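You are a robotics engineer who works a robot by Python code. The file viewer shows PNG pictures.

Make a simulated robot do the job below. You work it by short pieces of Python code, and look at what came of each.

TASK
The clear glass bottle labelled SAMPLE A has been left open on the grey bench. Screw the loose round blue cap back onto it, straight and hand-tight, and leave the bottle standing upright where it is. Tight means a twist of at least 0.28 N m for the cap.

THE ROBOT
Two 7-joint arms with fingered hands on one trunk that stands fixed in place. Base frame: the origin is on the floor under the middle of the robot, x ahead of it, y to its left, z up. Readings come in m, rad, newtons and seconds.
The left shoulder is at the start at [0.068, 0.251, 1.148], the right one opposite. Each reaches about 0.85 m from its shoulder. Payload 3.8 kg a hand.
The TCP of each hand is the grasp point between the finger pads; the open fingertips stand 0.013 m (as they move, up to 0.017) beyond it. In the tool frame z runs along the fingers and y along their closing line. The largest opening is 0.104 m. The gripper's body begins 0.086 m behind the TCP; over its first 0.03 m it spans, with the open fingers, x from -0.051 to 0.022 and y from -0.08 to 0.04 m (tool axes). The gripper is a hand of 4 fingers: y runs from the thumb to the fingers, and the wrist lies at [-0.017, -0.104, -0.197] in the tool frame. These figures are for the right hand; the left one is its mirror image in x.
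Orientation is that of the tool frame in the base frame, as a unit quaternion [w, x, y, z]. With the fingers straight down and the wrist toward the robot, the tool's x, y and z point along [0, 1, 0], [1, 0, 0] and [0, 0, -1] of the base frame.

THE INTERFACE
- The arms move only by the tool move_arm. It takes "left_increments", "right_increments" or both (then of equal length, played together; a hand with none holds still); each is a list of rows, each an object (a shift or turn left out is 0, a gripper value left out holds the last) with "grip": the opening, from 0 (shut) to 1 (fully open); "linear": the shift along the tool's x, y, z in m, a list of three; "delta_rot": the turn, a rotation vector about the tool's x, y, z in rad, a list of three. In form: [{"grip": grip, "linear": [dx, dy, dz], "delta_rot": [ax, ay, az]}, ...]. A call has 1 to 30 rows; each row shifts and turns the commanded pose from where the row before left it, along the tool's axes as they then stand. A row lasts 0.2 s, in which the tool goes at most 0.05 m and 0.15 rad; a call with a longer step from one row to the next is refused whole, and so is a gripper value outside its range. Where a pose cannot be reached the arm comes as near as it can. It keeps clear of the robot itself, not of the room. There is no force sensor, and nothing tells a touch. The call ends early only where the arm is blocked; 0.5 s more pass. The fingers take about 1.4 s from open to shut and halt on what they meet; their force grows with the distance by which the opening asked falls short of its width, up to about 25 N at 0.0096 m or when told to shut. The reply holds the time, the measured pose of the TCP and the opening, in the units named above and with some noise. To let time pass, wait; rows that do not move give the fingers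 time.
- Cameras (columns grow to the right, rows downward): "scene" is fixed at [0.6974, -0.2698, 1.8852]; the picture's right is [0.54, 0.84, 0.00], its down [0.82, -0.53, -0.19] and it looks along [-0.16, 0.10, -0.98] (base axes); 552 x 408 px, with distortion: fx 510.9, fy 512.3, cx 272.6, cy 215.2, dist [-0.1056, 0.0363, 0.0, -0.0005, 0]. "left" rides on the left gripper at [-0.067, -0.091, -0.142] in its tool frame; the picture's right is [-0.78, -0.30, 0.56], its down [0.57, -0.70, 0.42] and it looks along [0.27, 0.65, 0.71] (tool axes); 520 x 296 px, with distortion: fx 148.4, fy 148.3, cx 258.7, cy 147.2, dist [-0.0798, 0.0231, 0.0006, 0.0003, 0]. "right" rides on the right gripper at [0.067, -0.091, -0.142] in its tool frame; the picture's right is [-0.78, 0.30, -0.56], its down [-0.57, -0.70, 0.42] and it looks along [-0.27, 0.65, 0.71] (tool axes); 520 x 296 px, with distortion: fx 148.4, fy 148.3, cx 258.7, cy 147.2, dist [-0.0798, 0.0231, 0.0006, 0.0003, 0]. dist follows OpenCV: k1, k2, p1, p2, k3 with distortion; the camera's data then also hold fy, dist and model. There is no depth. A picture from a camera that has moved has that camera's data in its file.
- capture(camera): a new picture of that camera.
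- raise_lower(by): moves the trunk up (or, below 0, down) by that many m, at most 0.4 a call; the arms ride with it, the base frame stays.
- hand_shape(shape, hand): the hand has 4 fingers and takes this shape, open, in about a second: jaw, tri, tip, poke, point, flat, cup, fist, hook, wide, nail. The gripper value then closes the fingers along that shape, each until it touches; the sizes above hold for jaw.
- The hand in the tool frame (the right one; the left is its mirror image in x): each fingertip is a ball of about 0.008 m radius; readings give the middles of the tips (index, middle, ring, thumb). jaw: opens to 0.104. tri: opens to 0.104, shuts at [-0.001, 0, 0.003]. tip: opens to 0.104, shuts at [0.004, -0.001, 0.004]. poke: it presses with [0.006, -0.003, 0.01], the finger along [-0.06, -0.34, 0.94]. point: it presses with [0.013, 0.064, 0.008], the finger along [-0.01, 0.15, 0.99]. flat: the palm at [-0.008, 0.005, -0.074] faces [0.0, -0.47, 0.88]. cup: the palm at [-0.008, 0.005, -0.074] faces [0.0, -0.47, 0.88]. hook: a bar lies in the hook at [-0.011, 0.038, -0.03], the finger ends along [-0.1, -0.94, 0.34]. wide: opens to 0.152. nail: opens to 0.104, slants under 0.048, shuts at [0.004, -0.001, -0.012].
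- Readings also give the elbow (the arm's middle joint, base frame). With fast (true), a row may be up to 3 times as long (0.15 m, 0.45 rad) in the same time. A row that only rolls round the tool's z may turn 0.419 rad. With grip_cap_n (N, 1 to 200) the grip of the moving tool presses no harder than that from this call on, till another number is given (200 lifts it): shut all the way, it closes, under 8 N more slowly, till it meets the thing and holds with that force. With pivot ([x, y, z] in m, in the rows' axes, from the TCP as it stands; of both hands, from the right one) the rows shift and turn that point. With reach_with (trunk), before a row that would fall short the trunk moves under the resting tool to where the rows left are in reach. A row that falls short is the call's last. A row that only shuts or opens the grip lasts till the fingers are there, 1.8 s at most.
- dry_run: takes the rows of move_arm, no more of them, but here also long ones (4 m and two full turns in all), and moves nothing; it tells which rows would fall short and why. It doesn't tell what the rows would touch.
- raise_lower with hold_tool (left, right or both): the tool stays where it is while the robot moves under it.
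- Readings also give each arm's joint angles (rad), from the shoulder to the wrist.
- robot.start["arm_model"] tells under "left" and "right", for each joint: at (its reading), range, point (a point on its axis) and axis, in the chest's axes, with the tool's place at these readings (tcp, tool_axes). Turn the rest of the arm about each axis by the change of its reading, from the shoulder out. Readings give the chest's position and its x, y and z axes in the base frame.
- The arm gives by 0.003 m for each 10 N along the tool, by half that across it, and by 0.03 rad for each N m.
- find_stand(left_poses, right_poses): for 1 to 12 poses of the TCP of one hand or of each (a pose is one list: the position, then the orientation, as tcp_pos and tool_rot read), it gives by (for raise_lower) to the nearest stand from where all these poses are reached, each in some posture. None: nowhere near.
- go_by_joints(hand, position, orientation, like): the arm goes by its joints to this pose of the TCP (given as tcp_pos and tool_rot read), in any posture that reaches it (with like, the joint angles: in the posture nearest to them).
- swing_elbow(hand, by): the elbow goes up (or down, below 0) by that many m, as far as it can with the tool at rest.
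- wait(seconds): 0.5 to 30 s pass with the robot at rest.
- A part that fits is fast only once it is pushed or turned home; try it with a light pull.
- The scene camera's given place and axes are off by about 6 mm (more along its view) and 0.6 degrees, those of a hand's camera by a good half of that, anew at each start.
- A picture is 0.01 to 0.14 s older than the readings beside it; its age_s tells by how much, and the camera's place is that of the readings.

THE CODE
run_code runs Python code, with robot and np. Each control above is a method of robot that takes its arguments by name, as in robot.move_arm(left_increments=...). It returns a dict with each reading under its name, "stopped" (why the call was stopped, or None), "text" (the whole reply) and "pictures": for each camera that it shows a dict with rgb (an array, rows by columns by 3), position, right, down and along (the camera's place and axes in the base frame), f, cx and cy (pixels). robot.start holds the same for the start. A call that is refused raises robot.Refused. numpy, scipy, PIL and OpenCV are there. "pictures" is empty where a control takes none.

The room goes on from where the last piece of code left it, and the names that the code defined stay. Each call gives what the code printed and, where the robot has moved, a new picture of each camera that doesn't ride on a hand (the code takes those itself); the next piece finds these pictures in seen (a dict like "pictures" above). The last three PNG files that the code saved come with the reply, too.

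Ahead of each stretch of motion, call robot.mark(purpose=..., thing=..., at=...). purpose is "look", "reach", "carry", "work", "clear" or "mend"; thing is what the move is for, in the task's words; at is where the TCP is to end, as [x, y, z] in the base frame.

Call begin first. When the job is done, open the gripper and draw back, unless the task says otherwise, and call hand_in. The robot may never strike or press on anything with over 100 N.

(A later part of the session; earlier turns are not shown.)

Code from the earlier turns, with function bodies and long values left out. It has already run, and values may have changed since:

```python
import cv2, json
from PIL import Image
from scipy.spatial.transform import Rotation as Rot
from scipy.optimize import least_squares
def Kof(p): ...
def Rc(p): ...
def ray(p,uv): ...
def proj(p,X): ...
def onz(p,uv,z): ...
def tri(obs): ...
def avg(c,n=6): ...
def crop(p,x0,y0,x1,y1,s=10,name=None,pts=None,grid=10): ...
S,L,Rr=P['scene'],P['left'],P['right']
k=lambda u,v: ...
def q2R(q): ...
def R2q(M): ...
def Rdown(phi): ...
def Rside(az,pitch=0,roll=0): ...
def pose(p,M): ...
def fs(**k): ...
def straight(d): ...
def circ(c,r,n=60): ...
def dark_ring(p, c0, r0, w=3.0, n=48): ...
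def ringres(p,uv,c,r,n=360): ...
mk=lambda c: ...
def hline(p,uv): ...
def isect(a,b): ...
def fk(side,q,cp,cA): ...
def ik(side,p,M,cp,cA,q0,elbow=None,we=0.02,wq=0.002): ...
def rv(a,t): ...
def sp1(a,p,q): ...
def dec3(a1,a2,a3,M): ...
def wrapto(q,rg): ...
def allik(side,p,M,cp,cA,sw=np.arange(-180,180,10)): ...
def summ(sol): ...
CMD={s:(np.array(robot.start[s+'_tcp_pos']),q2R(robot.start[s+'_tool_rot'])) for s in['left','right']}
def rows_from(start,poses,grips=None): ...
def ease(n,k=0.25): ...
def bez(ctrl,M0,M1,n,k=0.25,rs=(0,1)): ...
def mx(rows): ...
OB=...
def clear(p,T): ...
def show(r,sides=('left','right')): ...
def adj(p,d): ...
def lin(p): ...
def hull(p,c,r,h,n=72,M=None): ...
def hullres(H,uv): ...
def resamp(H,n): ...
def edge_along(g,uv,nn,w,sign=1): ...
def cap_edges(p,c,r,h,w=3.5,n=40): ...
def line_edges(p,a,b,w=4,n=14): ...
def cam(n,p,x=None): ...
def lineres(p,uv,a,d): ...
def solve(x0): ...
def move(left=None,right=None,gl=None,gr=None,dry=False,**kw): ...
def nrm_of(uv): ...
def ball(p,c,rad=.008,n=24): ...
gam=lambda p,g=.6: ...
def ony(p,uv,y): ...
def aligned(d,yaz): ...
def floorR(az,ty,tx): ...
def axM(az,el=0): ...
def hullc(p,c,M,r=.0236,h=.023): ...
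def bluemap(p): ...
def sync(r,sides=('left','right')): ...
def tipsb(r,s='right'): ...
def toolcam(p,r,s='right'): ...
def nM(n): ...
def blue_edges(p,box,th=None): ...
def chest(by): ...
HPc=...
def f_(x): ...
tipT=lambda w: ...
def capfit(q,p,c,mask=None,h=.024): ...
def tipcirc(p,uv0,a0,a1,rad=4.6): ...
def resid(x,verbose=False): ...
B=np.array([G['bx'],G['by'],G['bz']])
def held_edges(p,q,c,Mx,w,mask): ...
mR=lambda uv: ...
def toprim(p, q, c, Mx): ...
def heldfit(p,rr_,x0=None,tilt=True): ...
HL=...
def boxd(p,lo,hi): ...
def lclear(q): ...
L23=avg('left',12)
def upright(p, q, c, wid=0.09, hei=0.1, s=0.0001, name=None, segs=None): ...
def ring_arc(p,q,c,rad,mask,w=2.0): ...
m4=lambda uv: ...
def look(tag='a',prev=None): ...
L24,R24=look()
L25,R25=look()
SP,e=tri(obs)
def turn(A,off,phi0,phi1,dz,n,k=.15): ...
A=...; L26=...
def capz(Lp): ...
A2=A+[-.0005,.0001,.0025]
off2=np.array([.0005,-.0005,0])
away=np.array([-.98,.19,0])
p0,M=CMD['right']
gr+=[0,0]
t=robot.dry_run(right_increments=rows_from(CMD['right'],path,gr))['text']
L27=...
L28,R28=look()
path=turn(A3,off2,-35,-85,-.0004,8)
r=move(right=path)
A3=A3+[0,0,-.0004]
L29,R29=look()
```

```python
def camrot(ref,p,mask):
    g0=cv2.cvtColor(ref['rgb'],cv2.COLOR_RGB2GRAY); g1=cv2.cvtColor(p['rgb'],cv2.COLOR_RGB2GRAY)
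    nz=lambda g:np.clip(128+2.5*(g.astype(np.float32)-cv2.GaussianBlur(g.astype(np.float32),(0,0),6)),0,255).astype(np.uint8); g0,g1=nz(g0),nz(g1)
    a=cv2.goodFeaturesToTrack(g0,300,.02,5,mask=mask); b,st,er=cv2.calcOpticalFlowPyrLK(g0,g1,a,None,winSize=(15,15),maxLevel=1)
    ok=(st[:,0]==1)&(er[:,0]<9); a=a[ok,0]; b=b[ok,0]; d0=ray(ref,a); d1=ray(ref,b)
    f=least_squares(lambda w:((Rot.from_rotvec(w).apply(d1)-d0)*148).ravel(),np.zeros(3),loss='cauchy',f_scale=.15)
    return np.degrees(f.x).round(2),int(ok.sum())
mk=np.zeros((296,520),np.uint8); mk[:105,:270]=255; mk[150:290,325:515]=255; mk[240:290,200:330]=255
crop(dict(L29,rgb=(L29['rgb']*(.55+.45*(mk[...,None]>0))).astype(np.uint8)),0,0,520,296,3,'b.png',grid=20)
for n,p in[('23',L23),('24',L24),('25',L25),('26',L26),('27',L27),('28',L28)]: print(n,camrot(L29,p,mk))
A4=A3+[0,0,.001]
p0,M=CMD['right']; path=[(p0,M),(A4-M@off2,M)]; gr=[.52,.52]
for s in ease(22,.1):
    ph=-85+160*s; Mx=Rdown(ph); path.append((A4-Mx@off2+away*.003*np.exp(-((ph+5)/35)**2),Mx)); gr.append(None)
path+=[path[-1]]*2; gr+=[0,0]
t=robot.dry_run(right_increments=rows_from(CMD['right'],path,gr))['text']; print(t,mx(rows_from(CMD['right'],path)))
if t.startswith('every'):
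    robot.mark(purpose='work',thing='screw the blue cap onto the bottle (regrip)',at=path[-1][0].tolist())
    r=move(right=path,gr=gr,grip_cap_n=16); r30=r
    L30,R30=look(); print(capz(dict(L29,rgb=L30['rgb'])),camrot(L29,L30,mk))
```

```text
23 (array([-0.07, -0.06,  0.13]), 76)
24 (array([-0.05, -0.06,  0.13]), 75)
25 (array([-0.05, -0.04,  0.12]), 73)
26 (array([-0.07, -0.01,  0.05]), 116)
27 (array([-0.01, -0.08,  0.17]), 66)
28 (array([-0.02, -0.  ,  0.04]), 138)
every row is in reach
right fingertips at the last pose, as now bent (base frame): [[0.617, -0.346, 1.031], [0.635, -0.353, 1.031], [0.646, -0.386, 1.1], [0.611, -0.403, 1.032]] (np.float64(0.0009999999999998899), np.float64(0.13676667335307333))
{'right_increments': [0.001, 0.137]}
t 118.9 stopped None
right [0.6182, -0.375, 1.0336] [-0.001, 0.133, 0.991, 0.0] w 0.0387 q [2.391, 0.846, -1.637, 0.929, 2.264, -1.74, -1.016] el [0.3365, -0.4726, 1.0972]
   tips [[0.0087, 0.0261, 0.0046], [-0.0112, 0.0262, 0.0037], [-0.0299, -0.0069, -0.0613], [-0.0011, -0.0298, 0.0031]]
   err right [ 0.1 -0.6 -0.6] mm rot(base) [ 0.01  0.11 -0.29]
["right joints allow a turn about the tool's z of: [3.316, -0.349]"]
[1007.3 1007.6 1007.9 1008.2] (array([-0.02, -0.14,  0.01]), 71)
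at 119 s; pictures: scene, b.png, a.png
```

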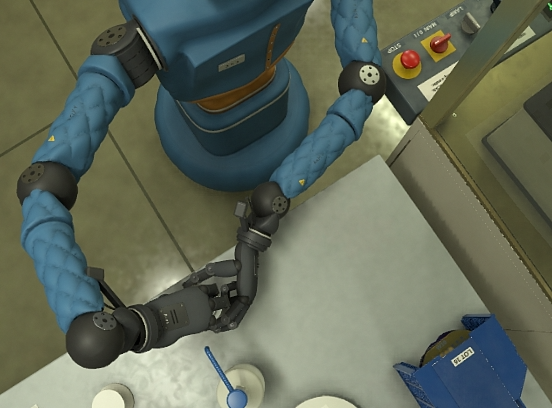

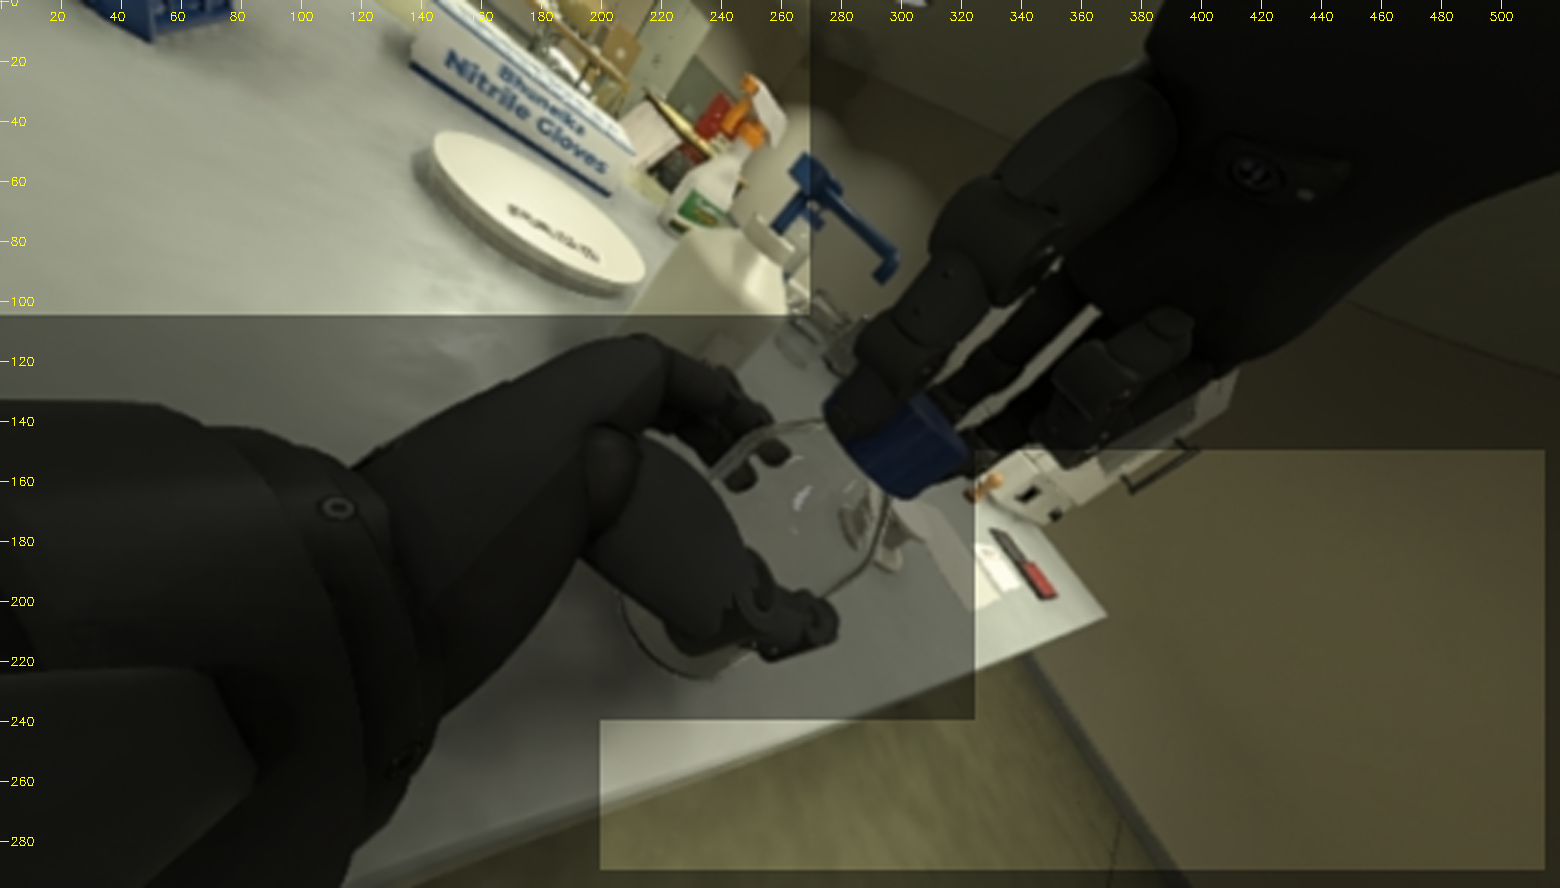

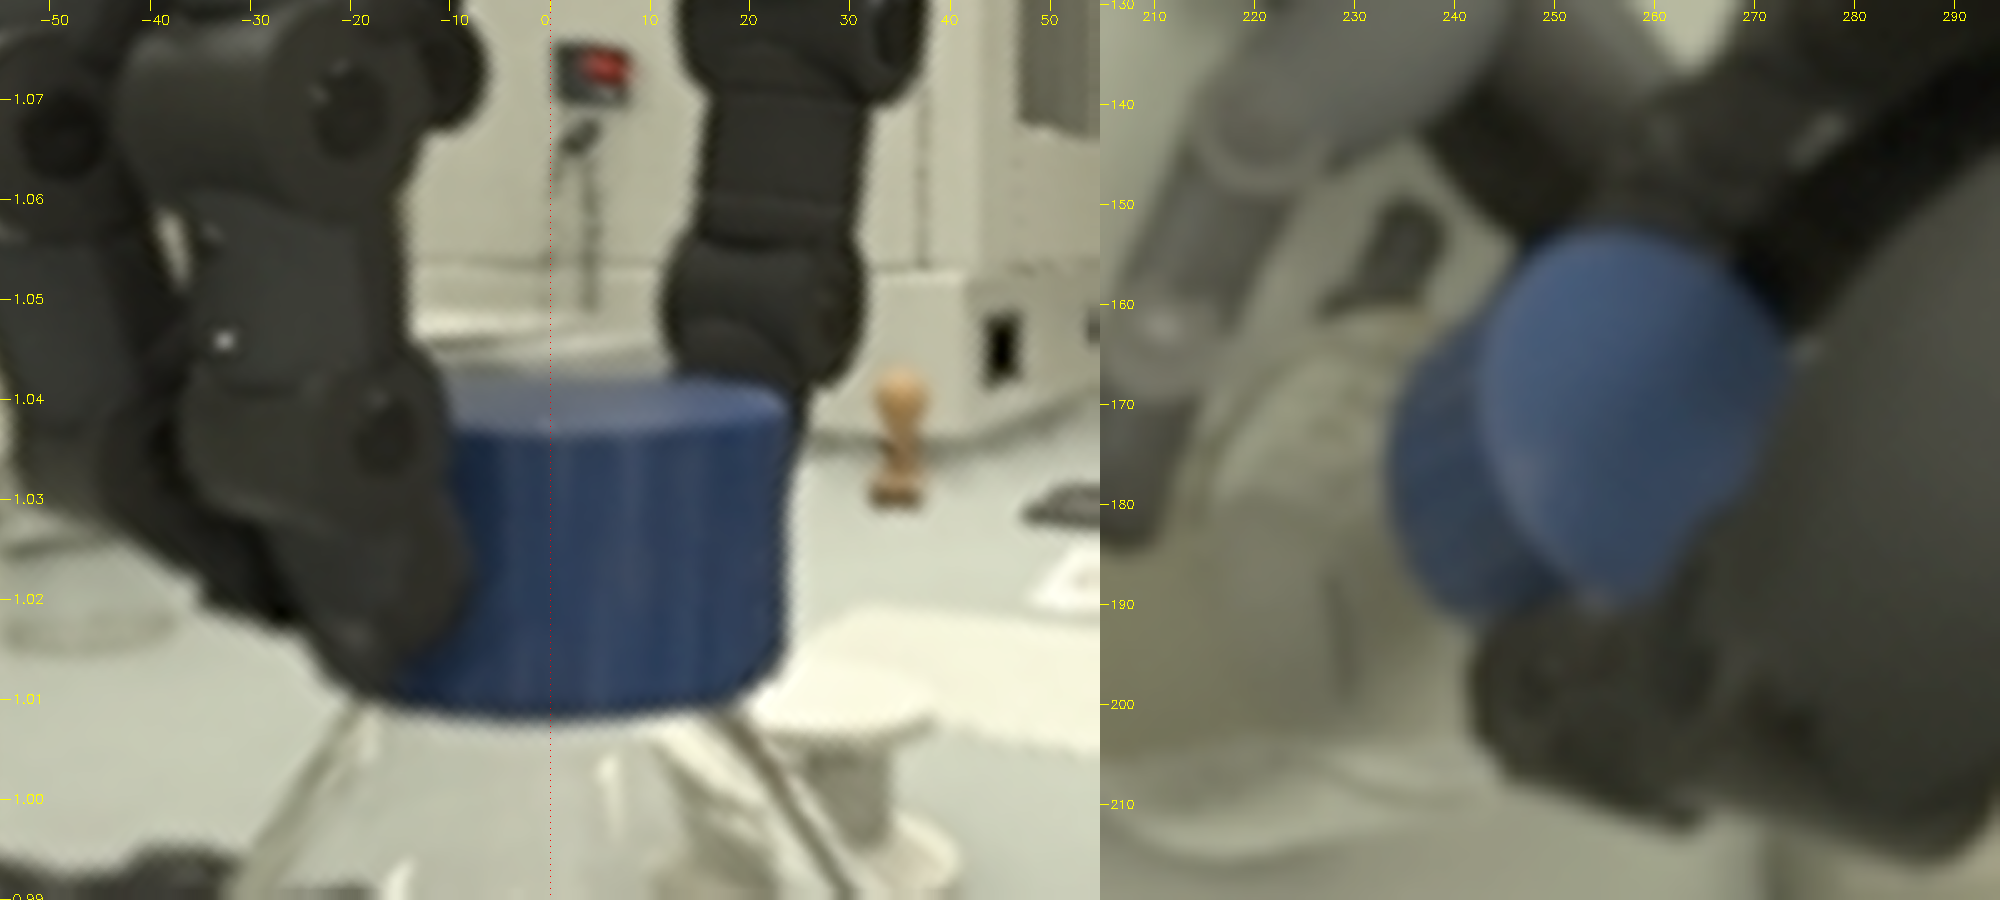

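```python
ph=75; Acur=A4.copy(); robot.mark(purpose='work',thing='tighten the blue cap on the bottle',at=[float(A4[0]),float(A4[1]),float(A4[2])-.002])
LOG=[]
def step(dphi,dz,n,**kw):
    global ph,Acur
    path=turn(Acur,off2,ph,ph-dphi,dz,n,k=.01); r=robot.move_arm(right_increments=rows_from(CMD['right'],path),**kw); CMD['right']=path[-1]; ph-=dphi; Acur=Acur+[0,0,dz]
    Lp=avg('left',4); Rp=avg('right',3); w,nn=camrot(L30,Lp,mk)
    lag=np.degrees(Rot.from_matrix(q2R(r['right_tool_rot'])@CMD['right'][1].T).as_rotvec()).round(2)
    print('phi',ph,'stop',r['stopped'],'left twist',w,nn,'right lag',lag,'dpos',((np.array(r['right_tcp_pos'])-CMD['right'][0])*1000).round(1),'capz',capz(dict(L29,rgb=Lp['rgb'])).mean().round(2))
    print('    R',[r['right_fingertips'][i] for i in(0,1,3)],'L',[r['left_fingertips'][i] for i in(0,1,3)],r['left_tool_rot'])
    LOG.append((ph,r,Lp,Rp,w,lag)); return r,w,lag
for i in range(5):
    r,w,lag=step(30,-.0006 if i==0 else -.00027,4)
    if r['stopped'] or abs(w[2])>.25 or lag[2]>.6: break
L31,R31=look()
Image.fromarray(np.hstack([crop(gam(L31,.7),190,120,320,250,6),crop(gam(R31,.7),170,120,300,250,6)])).save('b.png')
```

```text
phi 45 stop None left twist [-0.03  0.02  0.03] 111 right lag [ 0.11 -0.04  0.18] dpos [-0.4  0.3 -0.4] capz 1007.03
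    R [[0.0087, 0.0261, 0.0046], [-0.0115, 0.0251, 0.0034], [-0.0011, -0.0298, 0.0031]] L [[-0.011, 0.0377, 0.0041], [0.0111, 0.0387, 0.0033], [-0.0001, -0.0408, 0.0031]] [0.434, 0.566, 0.517, -0.474]
phi 15 stop None left twist [-0.03  0.02 -0.  ] 103 right lag [-0.05 -0.25 -0.05] dpos [-0.4 -0.5  0.2] capz 1006.68
    R [[0.0087, 0.0261, 0.0046], [-0.0115, 0.0251, 0.0034], [-0.0002, -0.0301, 0.003]] L [[-0.011, 0.0377, 0.0041], [0.0111, 0.0387, 0.0033], [-0.0016, -0.0401, 0.0029]] [0.434, 0.566, 0.517, -0.474]
phi -15 stop None left twist [-0.    0.07  0.06] 77 right lag [-0.02 -0.16  0.05] dpos [-0.6 -1.   0.3] capz 1006.03
    R [[0.0087, 0.0261, 0.0046], [-0.0115, 0.0251, 0.0034], [-0.0002, -0.0301, 0.003]] L [[-0.011, 0.0377, 0.0041], [0.0111, 0.0387, 0.0033], [-0.0002, -0.0397, 0.0034]] [0.434, 0.565, 0.517, -0.474]
phi -45 stop None left twist [ 0.02  0.09 -0.53] 62 right lag [-0.02 -0.26  0.8 ] dpos [-0.6 -0.8  0.2] capz 1006.18
    R [[0.0086, 0.025, 0.0037], [-0.0116, 0.0259, 0.0044], [-0.0018, -0.0304, 0.0029]] L [[-0.0101, 0.0392, 0.0043], [0.0115, 0.0395, 0.0044], [-0.0002, -0.0397, 0.0034]] [0.43, 0.568, 0.514, -0.477]
at 125 s; pictures: scene, a.png, b.png
```

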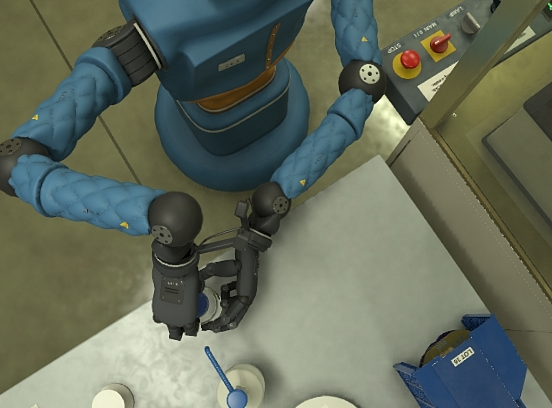

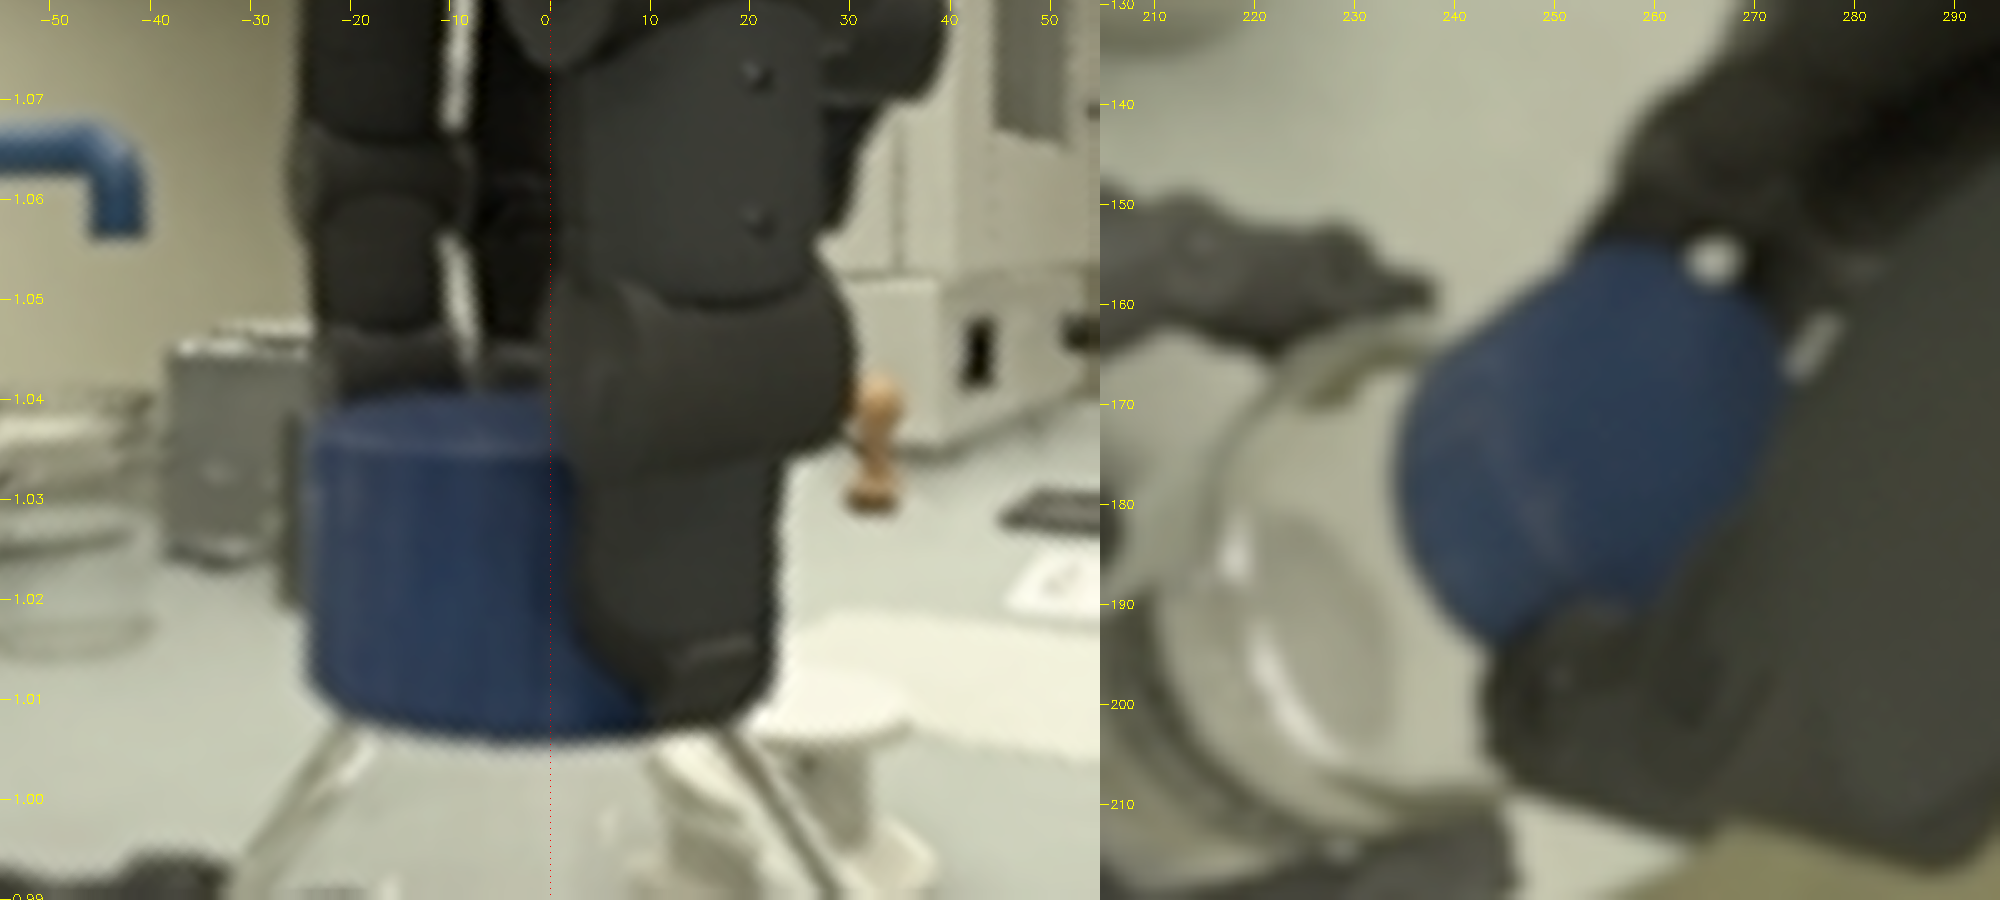

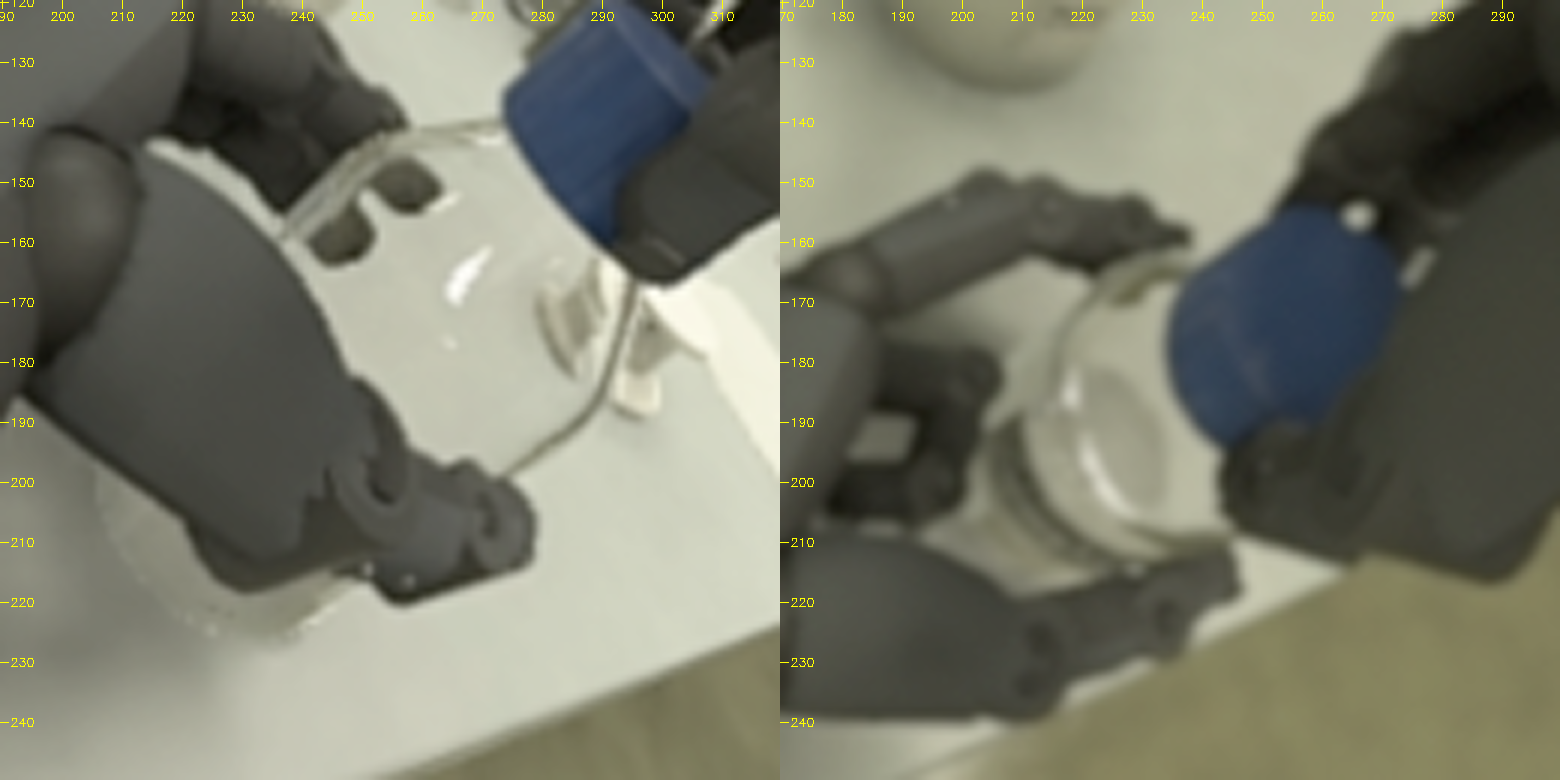

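```python
r,w,lag=step(12,0,3)
L32,R32=look()
Image.fromarray(np.hstack([crop(gam(L32,.7),190,120,320,250,6),crop(gam(R32,.7),170,120,300,250,6)])).save('b.png')
print(camrot(L30,L32,mk),camrot(LOG[2][2],L32,mk),camrot(L28,L32,mk),camrot(L28,L31,mk))
```

```text
phi -57 stop None left twist [-0.    0.05 -0.68] 58 right lag [ 0.07 -0.22  0.72] dpos [-0.2 -0.8 -0.8] capz 1006.75
    R [[0.0086, 0.025, 0.0037], [-0.0116, 0.0259, 0.0044], [-0.0016, -0.0297, 0.003]] L [[-0.0101, 0.0392, 0.0043], [0.0109, 0.0384, 0.0036], [-0.0002, -0.0397, 0.0034]] [0.431, 0.569, 0.513, -0.478]
(array([-0.01,  0.05, -0.68]), 55) (array([ 0.  , -0.01, -0.72]), 41) (array([ 0.  , -0.09, -0.68]), 56) (array([ 0.02, -0.05, -0.52]), 74)
at 126 s; pictures: scene, a.png, b.png
```

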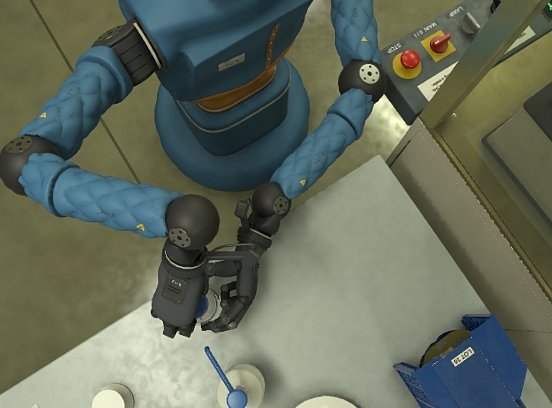

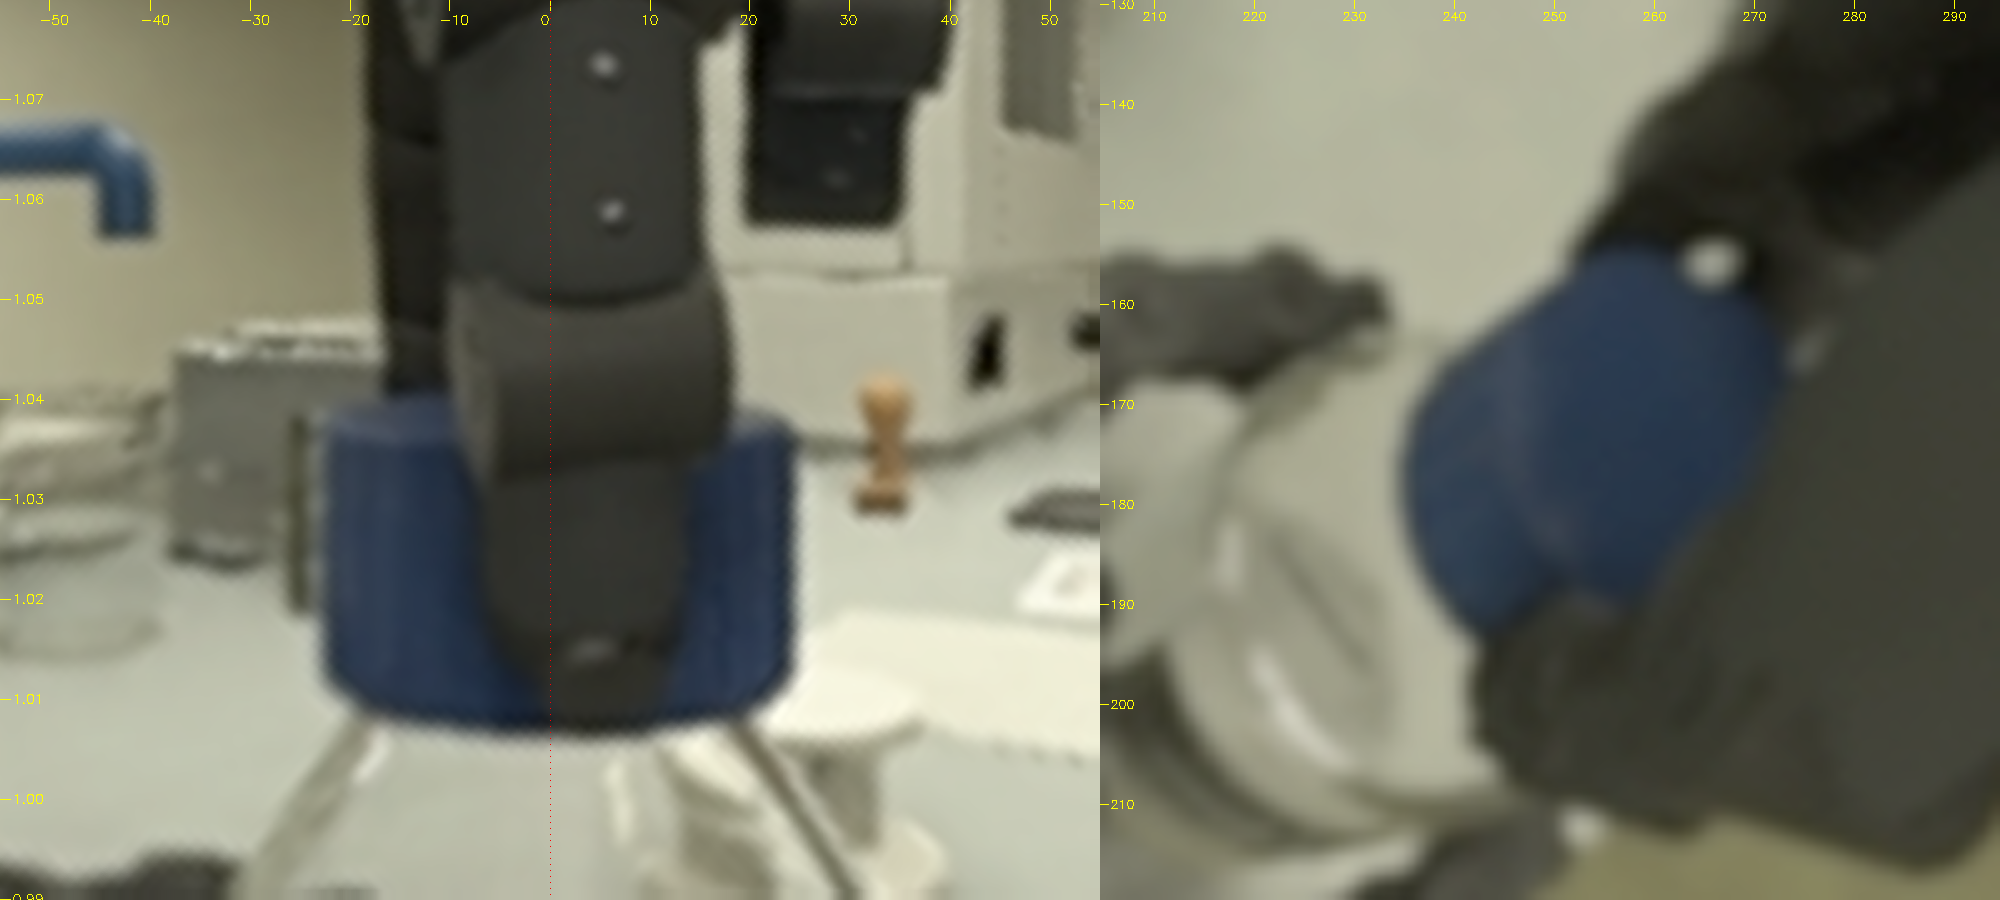

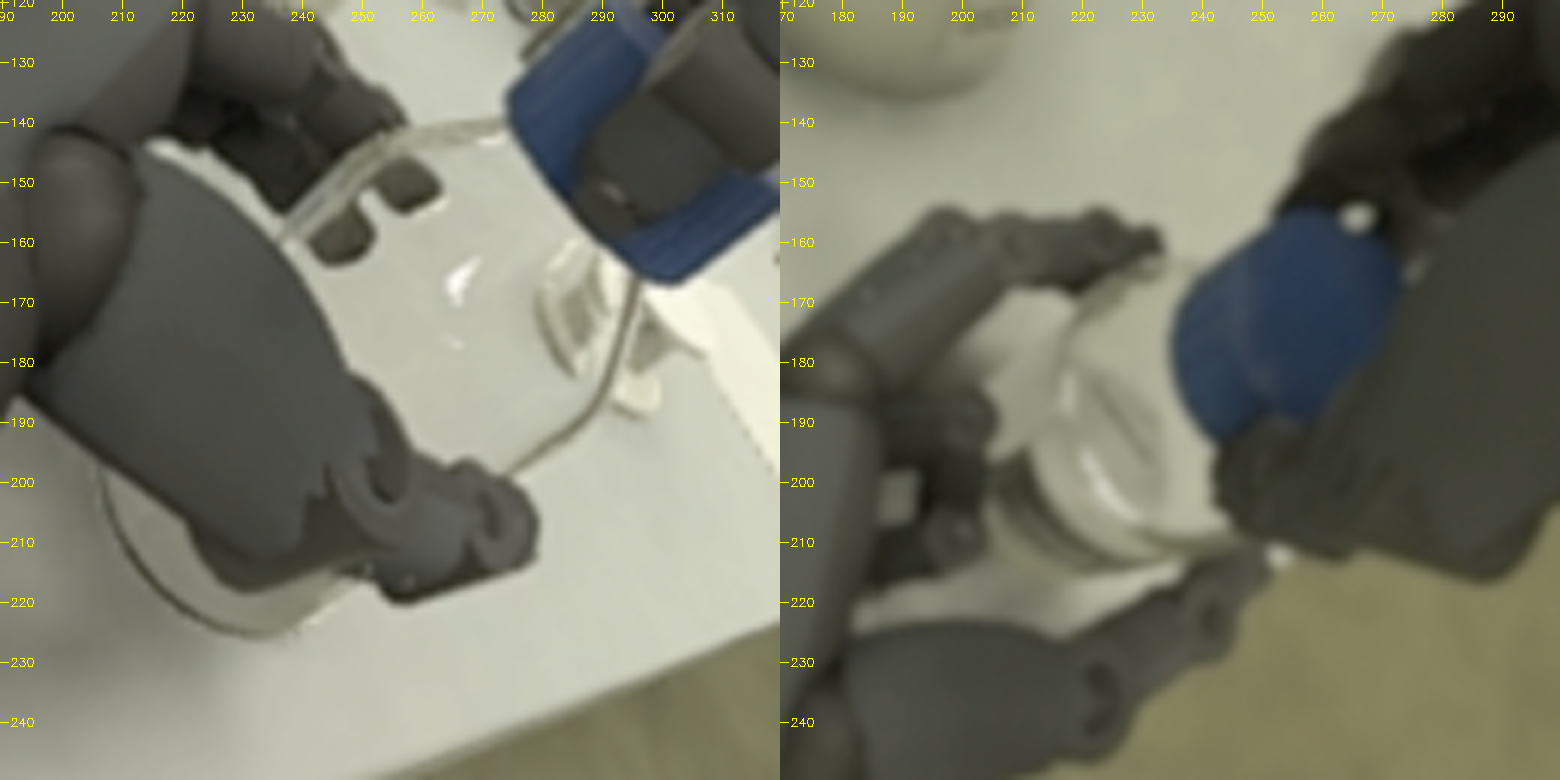

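```python
r,w,lag=step(9,0,3,grip_cap_n=21)
L33,R33=look()
q0=q2R(LOG[2][1]['left_tool_rot'])
for l in LOG[2:]: print(l[0],'left wrist twist by reading',np.degrees(Rot.from_matrix(q2R(l[1]['left_tool_rot'])@q0.T).as_rotvec()).round(2))
print(camrot(L28,L33,mk))
```

```text
phi -66 stop None left twist [-0.04  0.02 -0.8 ] 48 right lag [-0.09 -0.14  1.18] dpos [-0.1 -0.9 -0.9] capz 1006.68
    R [[0.0086, 0.0238, 0.0045], [-0.0108, 0.0251, 0.0037], [-0.0017, -0.0301, 0.0026]] L [[-0.0101, 0.0392, 0.0043], [0.0107, 0.0387, 0.0046], [-0.0002, -0.0397, 0.0034]] [0.429, 0.57, 0.511, -0.479]
-15 left wrist twist by reading [0. 0. 0.]
-45 left wrist twist by reading [ 0.07  0.12 -0.74]
-57 left wrist twist by reading [-0.06  0.02 -0.86]
-66 left wrist twist by reading [-0.05  0.05 -1.21]
(array([-0.02, -0.12, -0.79]), 41)
at 127 s; pictures: scene, a.png
```

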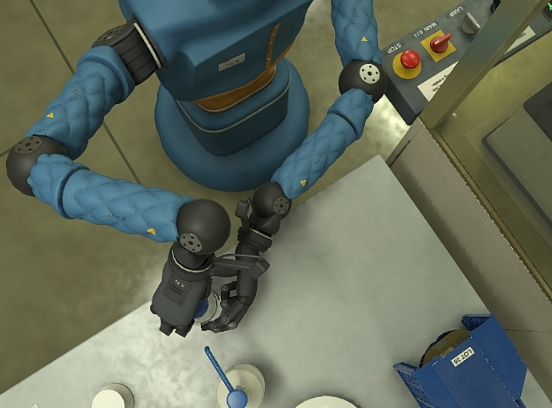

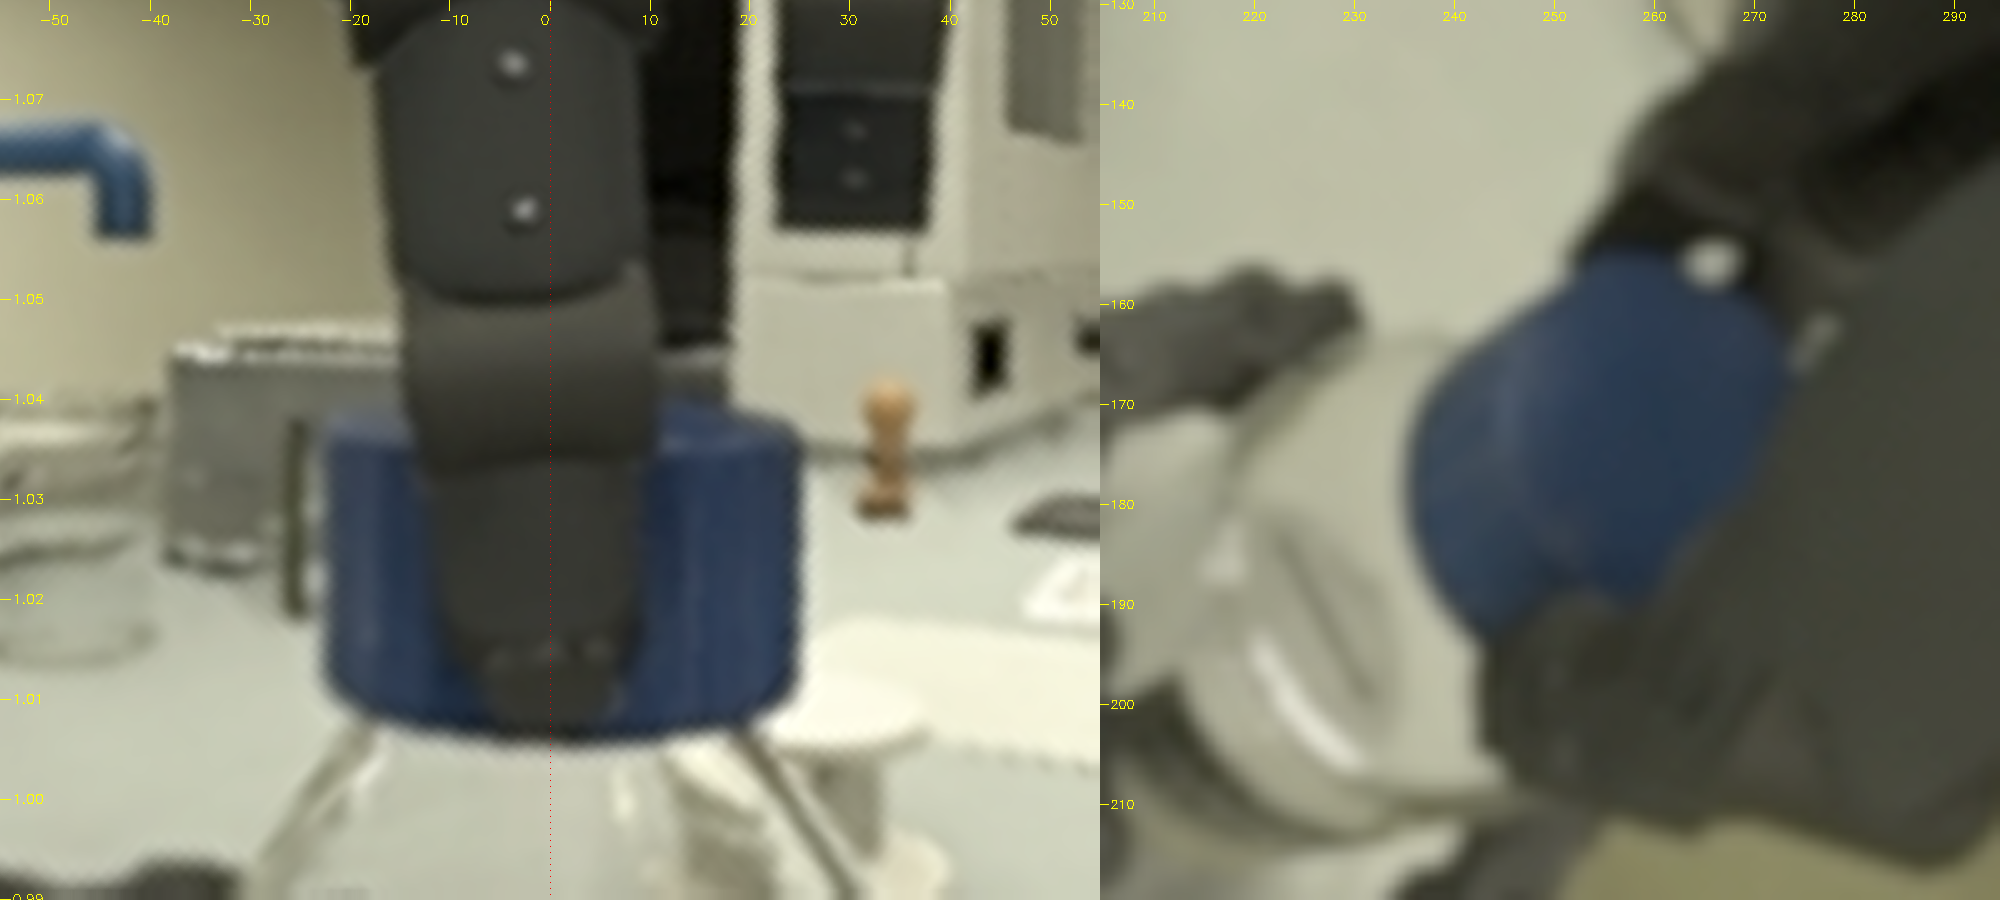

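```python
pR,MR=CMD['right']; pL,ML_=CMD['left']
endR=np.array([.50,-.44,1.10]); endL=np.array([.612,-.275,1.075])
pathR=[(pR,MR)]*2+bez([pR,pR+[0,0,.07],pR+[-.02,-.01,.075],endR],MR,Rdown(-35),12,rs=(.2,1)); gR=[.6,.6,.6,.6,.62,.7,.8,.9,1,1,1,1,1,1]
pathL=[(pL,ML_)]*7+bez([pL,pL+[.004,.045,.015],pL+[.002,.075,.055],endL],ML_,Rside(-95,38),11); gL=[None]*4+[.85,1,1]+[1]*11
pathR+=[pathR[-1]]*(len(pathL)-len(pathR)); gR+=[1]*(len(pathL)-len(gR))
cpn=np.array(r['chest position']); cAn=np.array(r['chest axes']).T; OB['right']=endR+HPc@Rdown(-35).T
for p,Mx in pathL[7::2]:
    so=[s for s in allik('left',p,Mx,cpn,cAn,[-125,-110,-95]) if s[2][5]<0 and s[2][1]<1.57]
    h=p+HL@Mx.T; print(p,[(s[0],round(float(lclear(s[2])[3]),3)) for s in so],'spout',np.linalg.norm(h-SP,axis=1).min().round(3),'right',np.linalg.norm(h[:,None]-OB['right'][None],axis=2).min().round(3))
print(np.array([p for p,_ in pathR[2:14:2]]))
move(left=pathL,right=pathR,gl=gL,gr=gR,dry=True)
```

```text
[ 0.618 -0.37   0.97 ] [(-110, 0.034), (-95, 0.048)] spout 0.089 right 0.137
[ 0.619 -0.345  0.983] [(-125, 0.02), (-110, 0.031), (-95, 0.04)] spout 0.082 right 0.144
[ 0.619 -0.32   1.005] [(-125, 0.022), (-110, 0.026), (-95, 0.042)] spout 0.078 right 0.145
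[ 0.617 -0.3    1.031] [(-125, 0.031), (-110, 0.035), (-95, 0.051)] spout 0.08 right 0.146
[ 0.614 -0.283  1.06 ] [(-125, 0.047), (-110, 0.055), (-95, 0.056)] spout 0.09 right 0.136
[ 0.612 -0.275  1.075] [(-125, 0.059), (-110, 0.062), (-95, 0.061)] spout 0.098 right 0.131
[[ 0.617 -0.375  1.039]
 [ 0.614 -0.377  1.068]
 [ 0.595 -0.387  1.096]
 [ 0.563 -0.405  1.102]
 [ 0.531 -0.423  1.102]
 [ 0.505 -0.437  1.1  ]]
{'left_increments': [0.017, 0.054], 'right_increments': [0.018, 0.068]}
every row is in reach
left fingertips at the last pose, as now bent (base frame): [[0.65, -0.287, 1.08], [0.651, -0.275, 1.063], [0.614, -0.206, 1.091], [0.572, -0.274, 1.073]]
right fingertips at the last pose, as now bent (base frame): [[0.525, -0.447, 1.096], [0.514, -0.464, 1.096], [0.479, -0.463, 1.165], [0.474, -0.425, 1.097]]
at 127 s; pictures: scene
```

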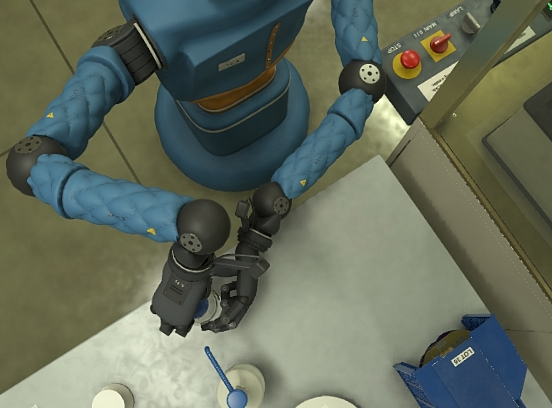

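```python
robot.mark(purpose='clear',thing='capped bottle SAMPLE A',at=endR.tolist())
r=move(left=pathL,right=pathR,gl=gL,gr=gR); rE=r
LE=avg('left',10); SE=avg('scene',6); RE=avg('right',6)
ql=cam('left',LE); a,_=upright(gam(LE,.8),ql,np.array([B[0],B[1],.975]),.11,.17,s=.0002)
b=crop(SE,165,265,235,350,10,pts=np.vstack([proj(cam('scene',SE),circ([B[0],B[1],1.0375],.0235,30)),proj(cam('scene',SE),circ([B[0],B[1],.99],.034,40))]))
Image.fromarray(np.hstack([a[:850],b])).save('a.png'); crop(LE,0,0,520,296,3,'b.png',grid=0)
d=cv2.absdiff(cv2.GaussianBlur(S['rgb'],(0,0),.7),cv2.GaussianBlur(SE['rgb'],(0,0),.7))
Image.fromarray(cv2.resize(np.hstack([S['rgb'],SE['rgb'],np.clip(d.astype(int)*3,0,255).astype(np.uint8)]),None,fx=1.2,fy=1.2)).save('c.png')
```

```text
{'left_increments': [0.017, 0.054], 'right_increments': [0.018, 0.068]}
t 132.4 stopped None
left [0.6138, -0.2748, 1.0758] [0.294, 0.663, 0.608, -0.323] w 0.1035 q [2.309, -0.152, -1.51, 1.089, 1.475, -0.801, 1.689] el [0.4147, 0.1725, 1.1206]
   tips [[-0.0117, 0.0582, 0.0036], [0.0108, 0.0597, 0.0047], [0.0301, -0.008, -0.0538], [0.0, -0.06, 0.0005]]
right [0.4995, -0.4404, 1.0988] [0.001, 0.888, 0.459, 0.0] w 0.1015 q [2.826, 1.171, -1.696, 1.775, 1.457, -1.972, 1.031] el [0.2196, -0.5358, 1.1076]
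   tips [[0.0122, 0.0595, 0.0031], [-0.0109, 0.06, 0.0043], [-0.0299, -0.0059, -0.0538], [0.0005, -0.0602, 0.0004]]
   err left [1.8 0.2 0.8] mm rot(base) [ 0.22  0.15 -0.04]
   err right [-0.5 -0.4 -1.2] mm rot(base) [-0.1  -0.05 -0.33]
["left joints allow a turn about the tool's z of: [0.698, -0.524]", "right joints allow a turn about the tool's z of: [0.175, -2.094]"]
at 132 s; pictures: scene, a.png, b.png, c.png
```

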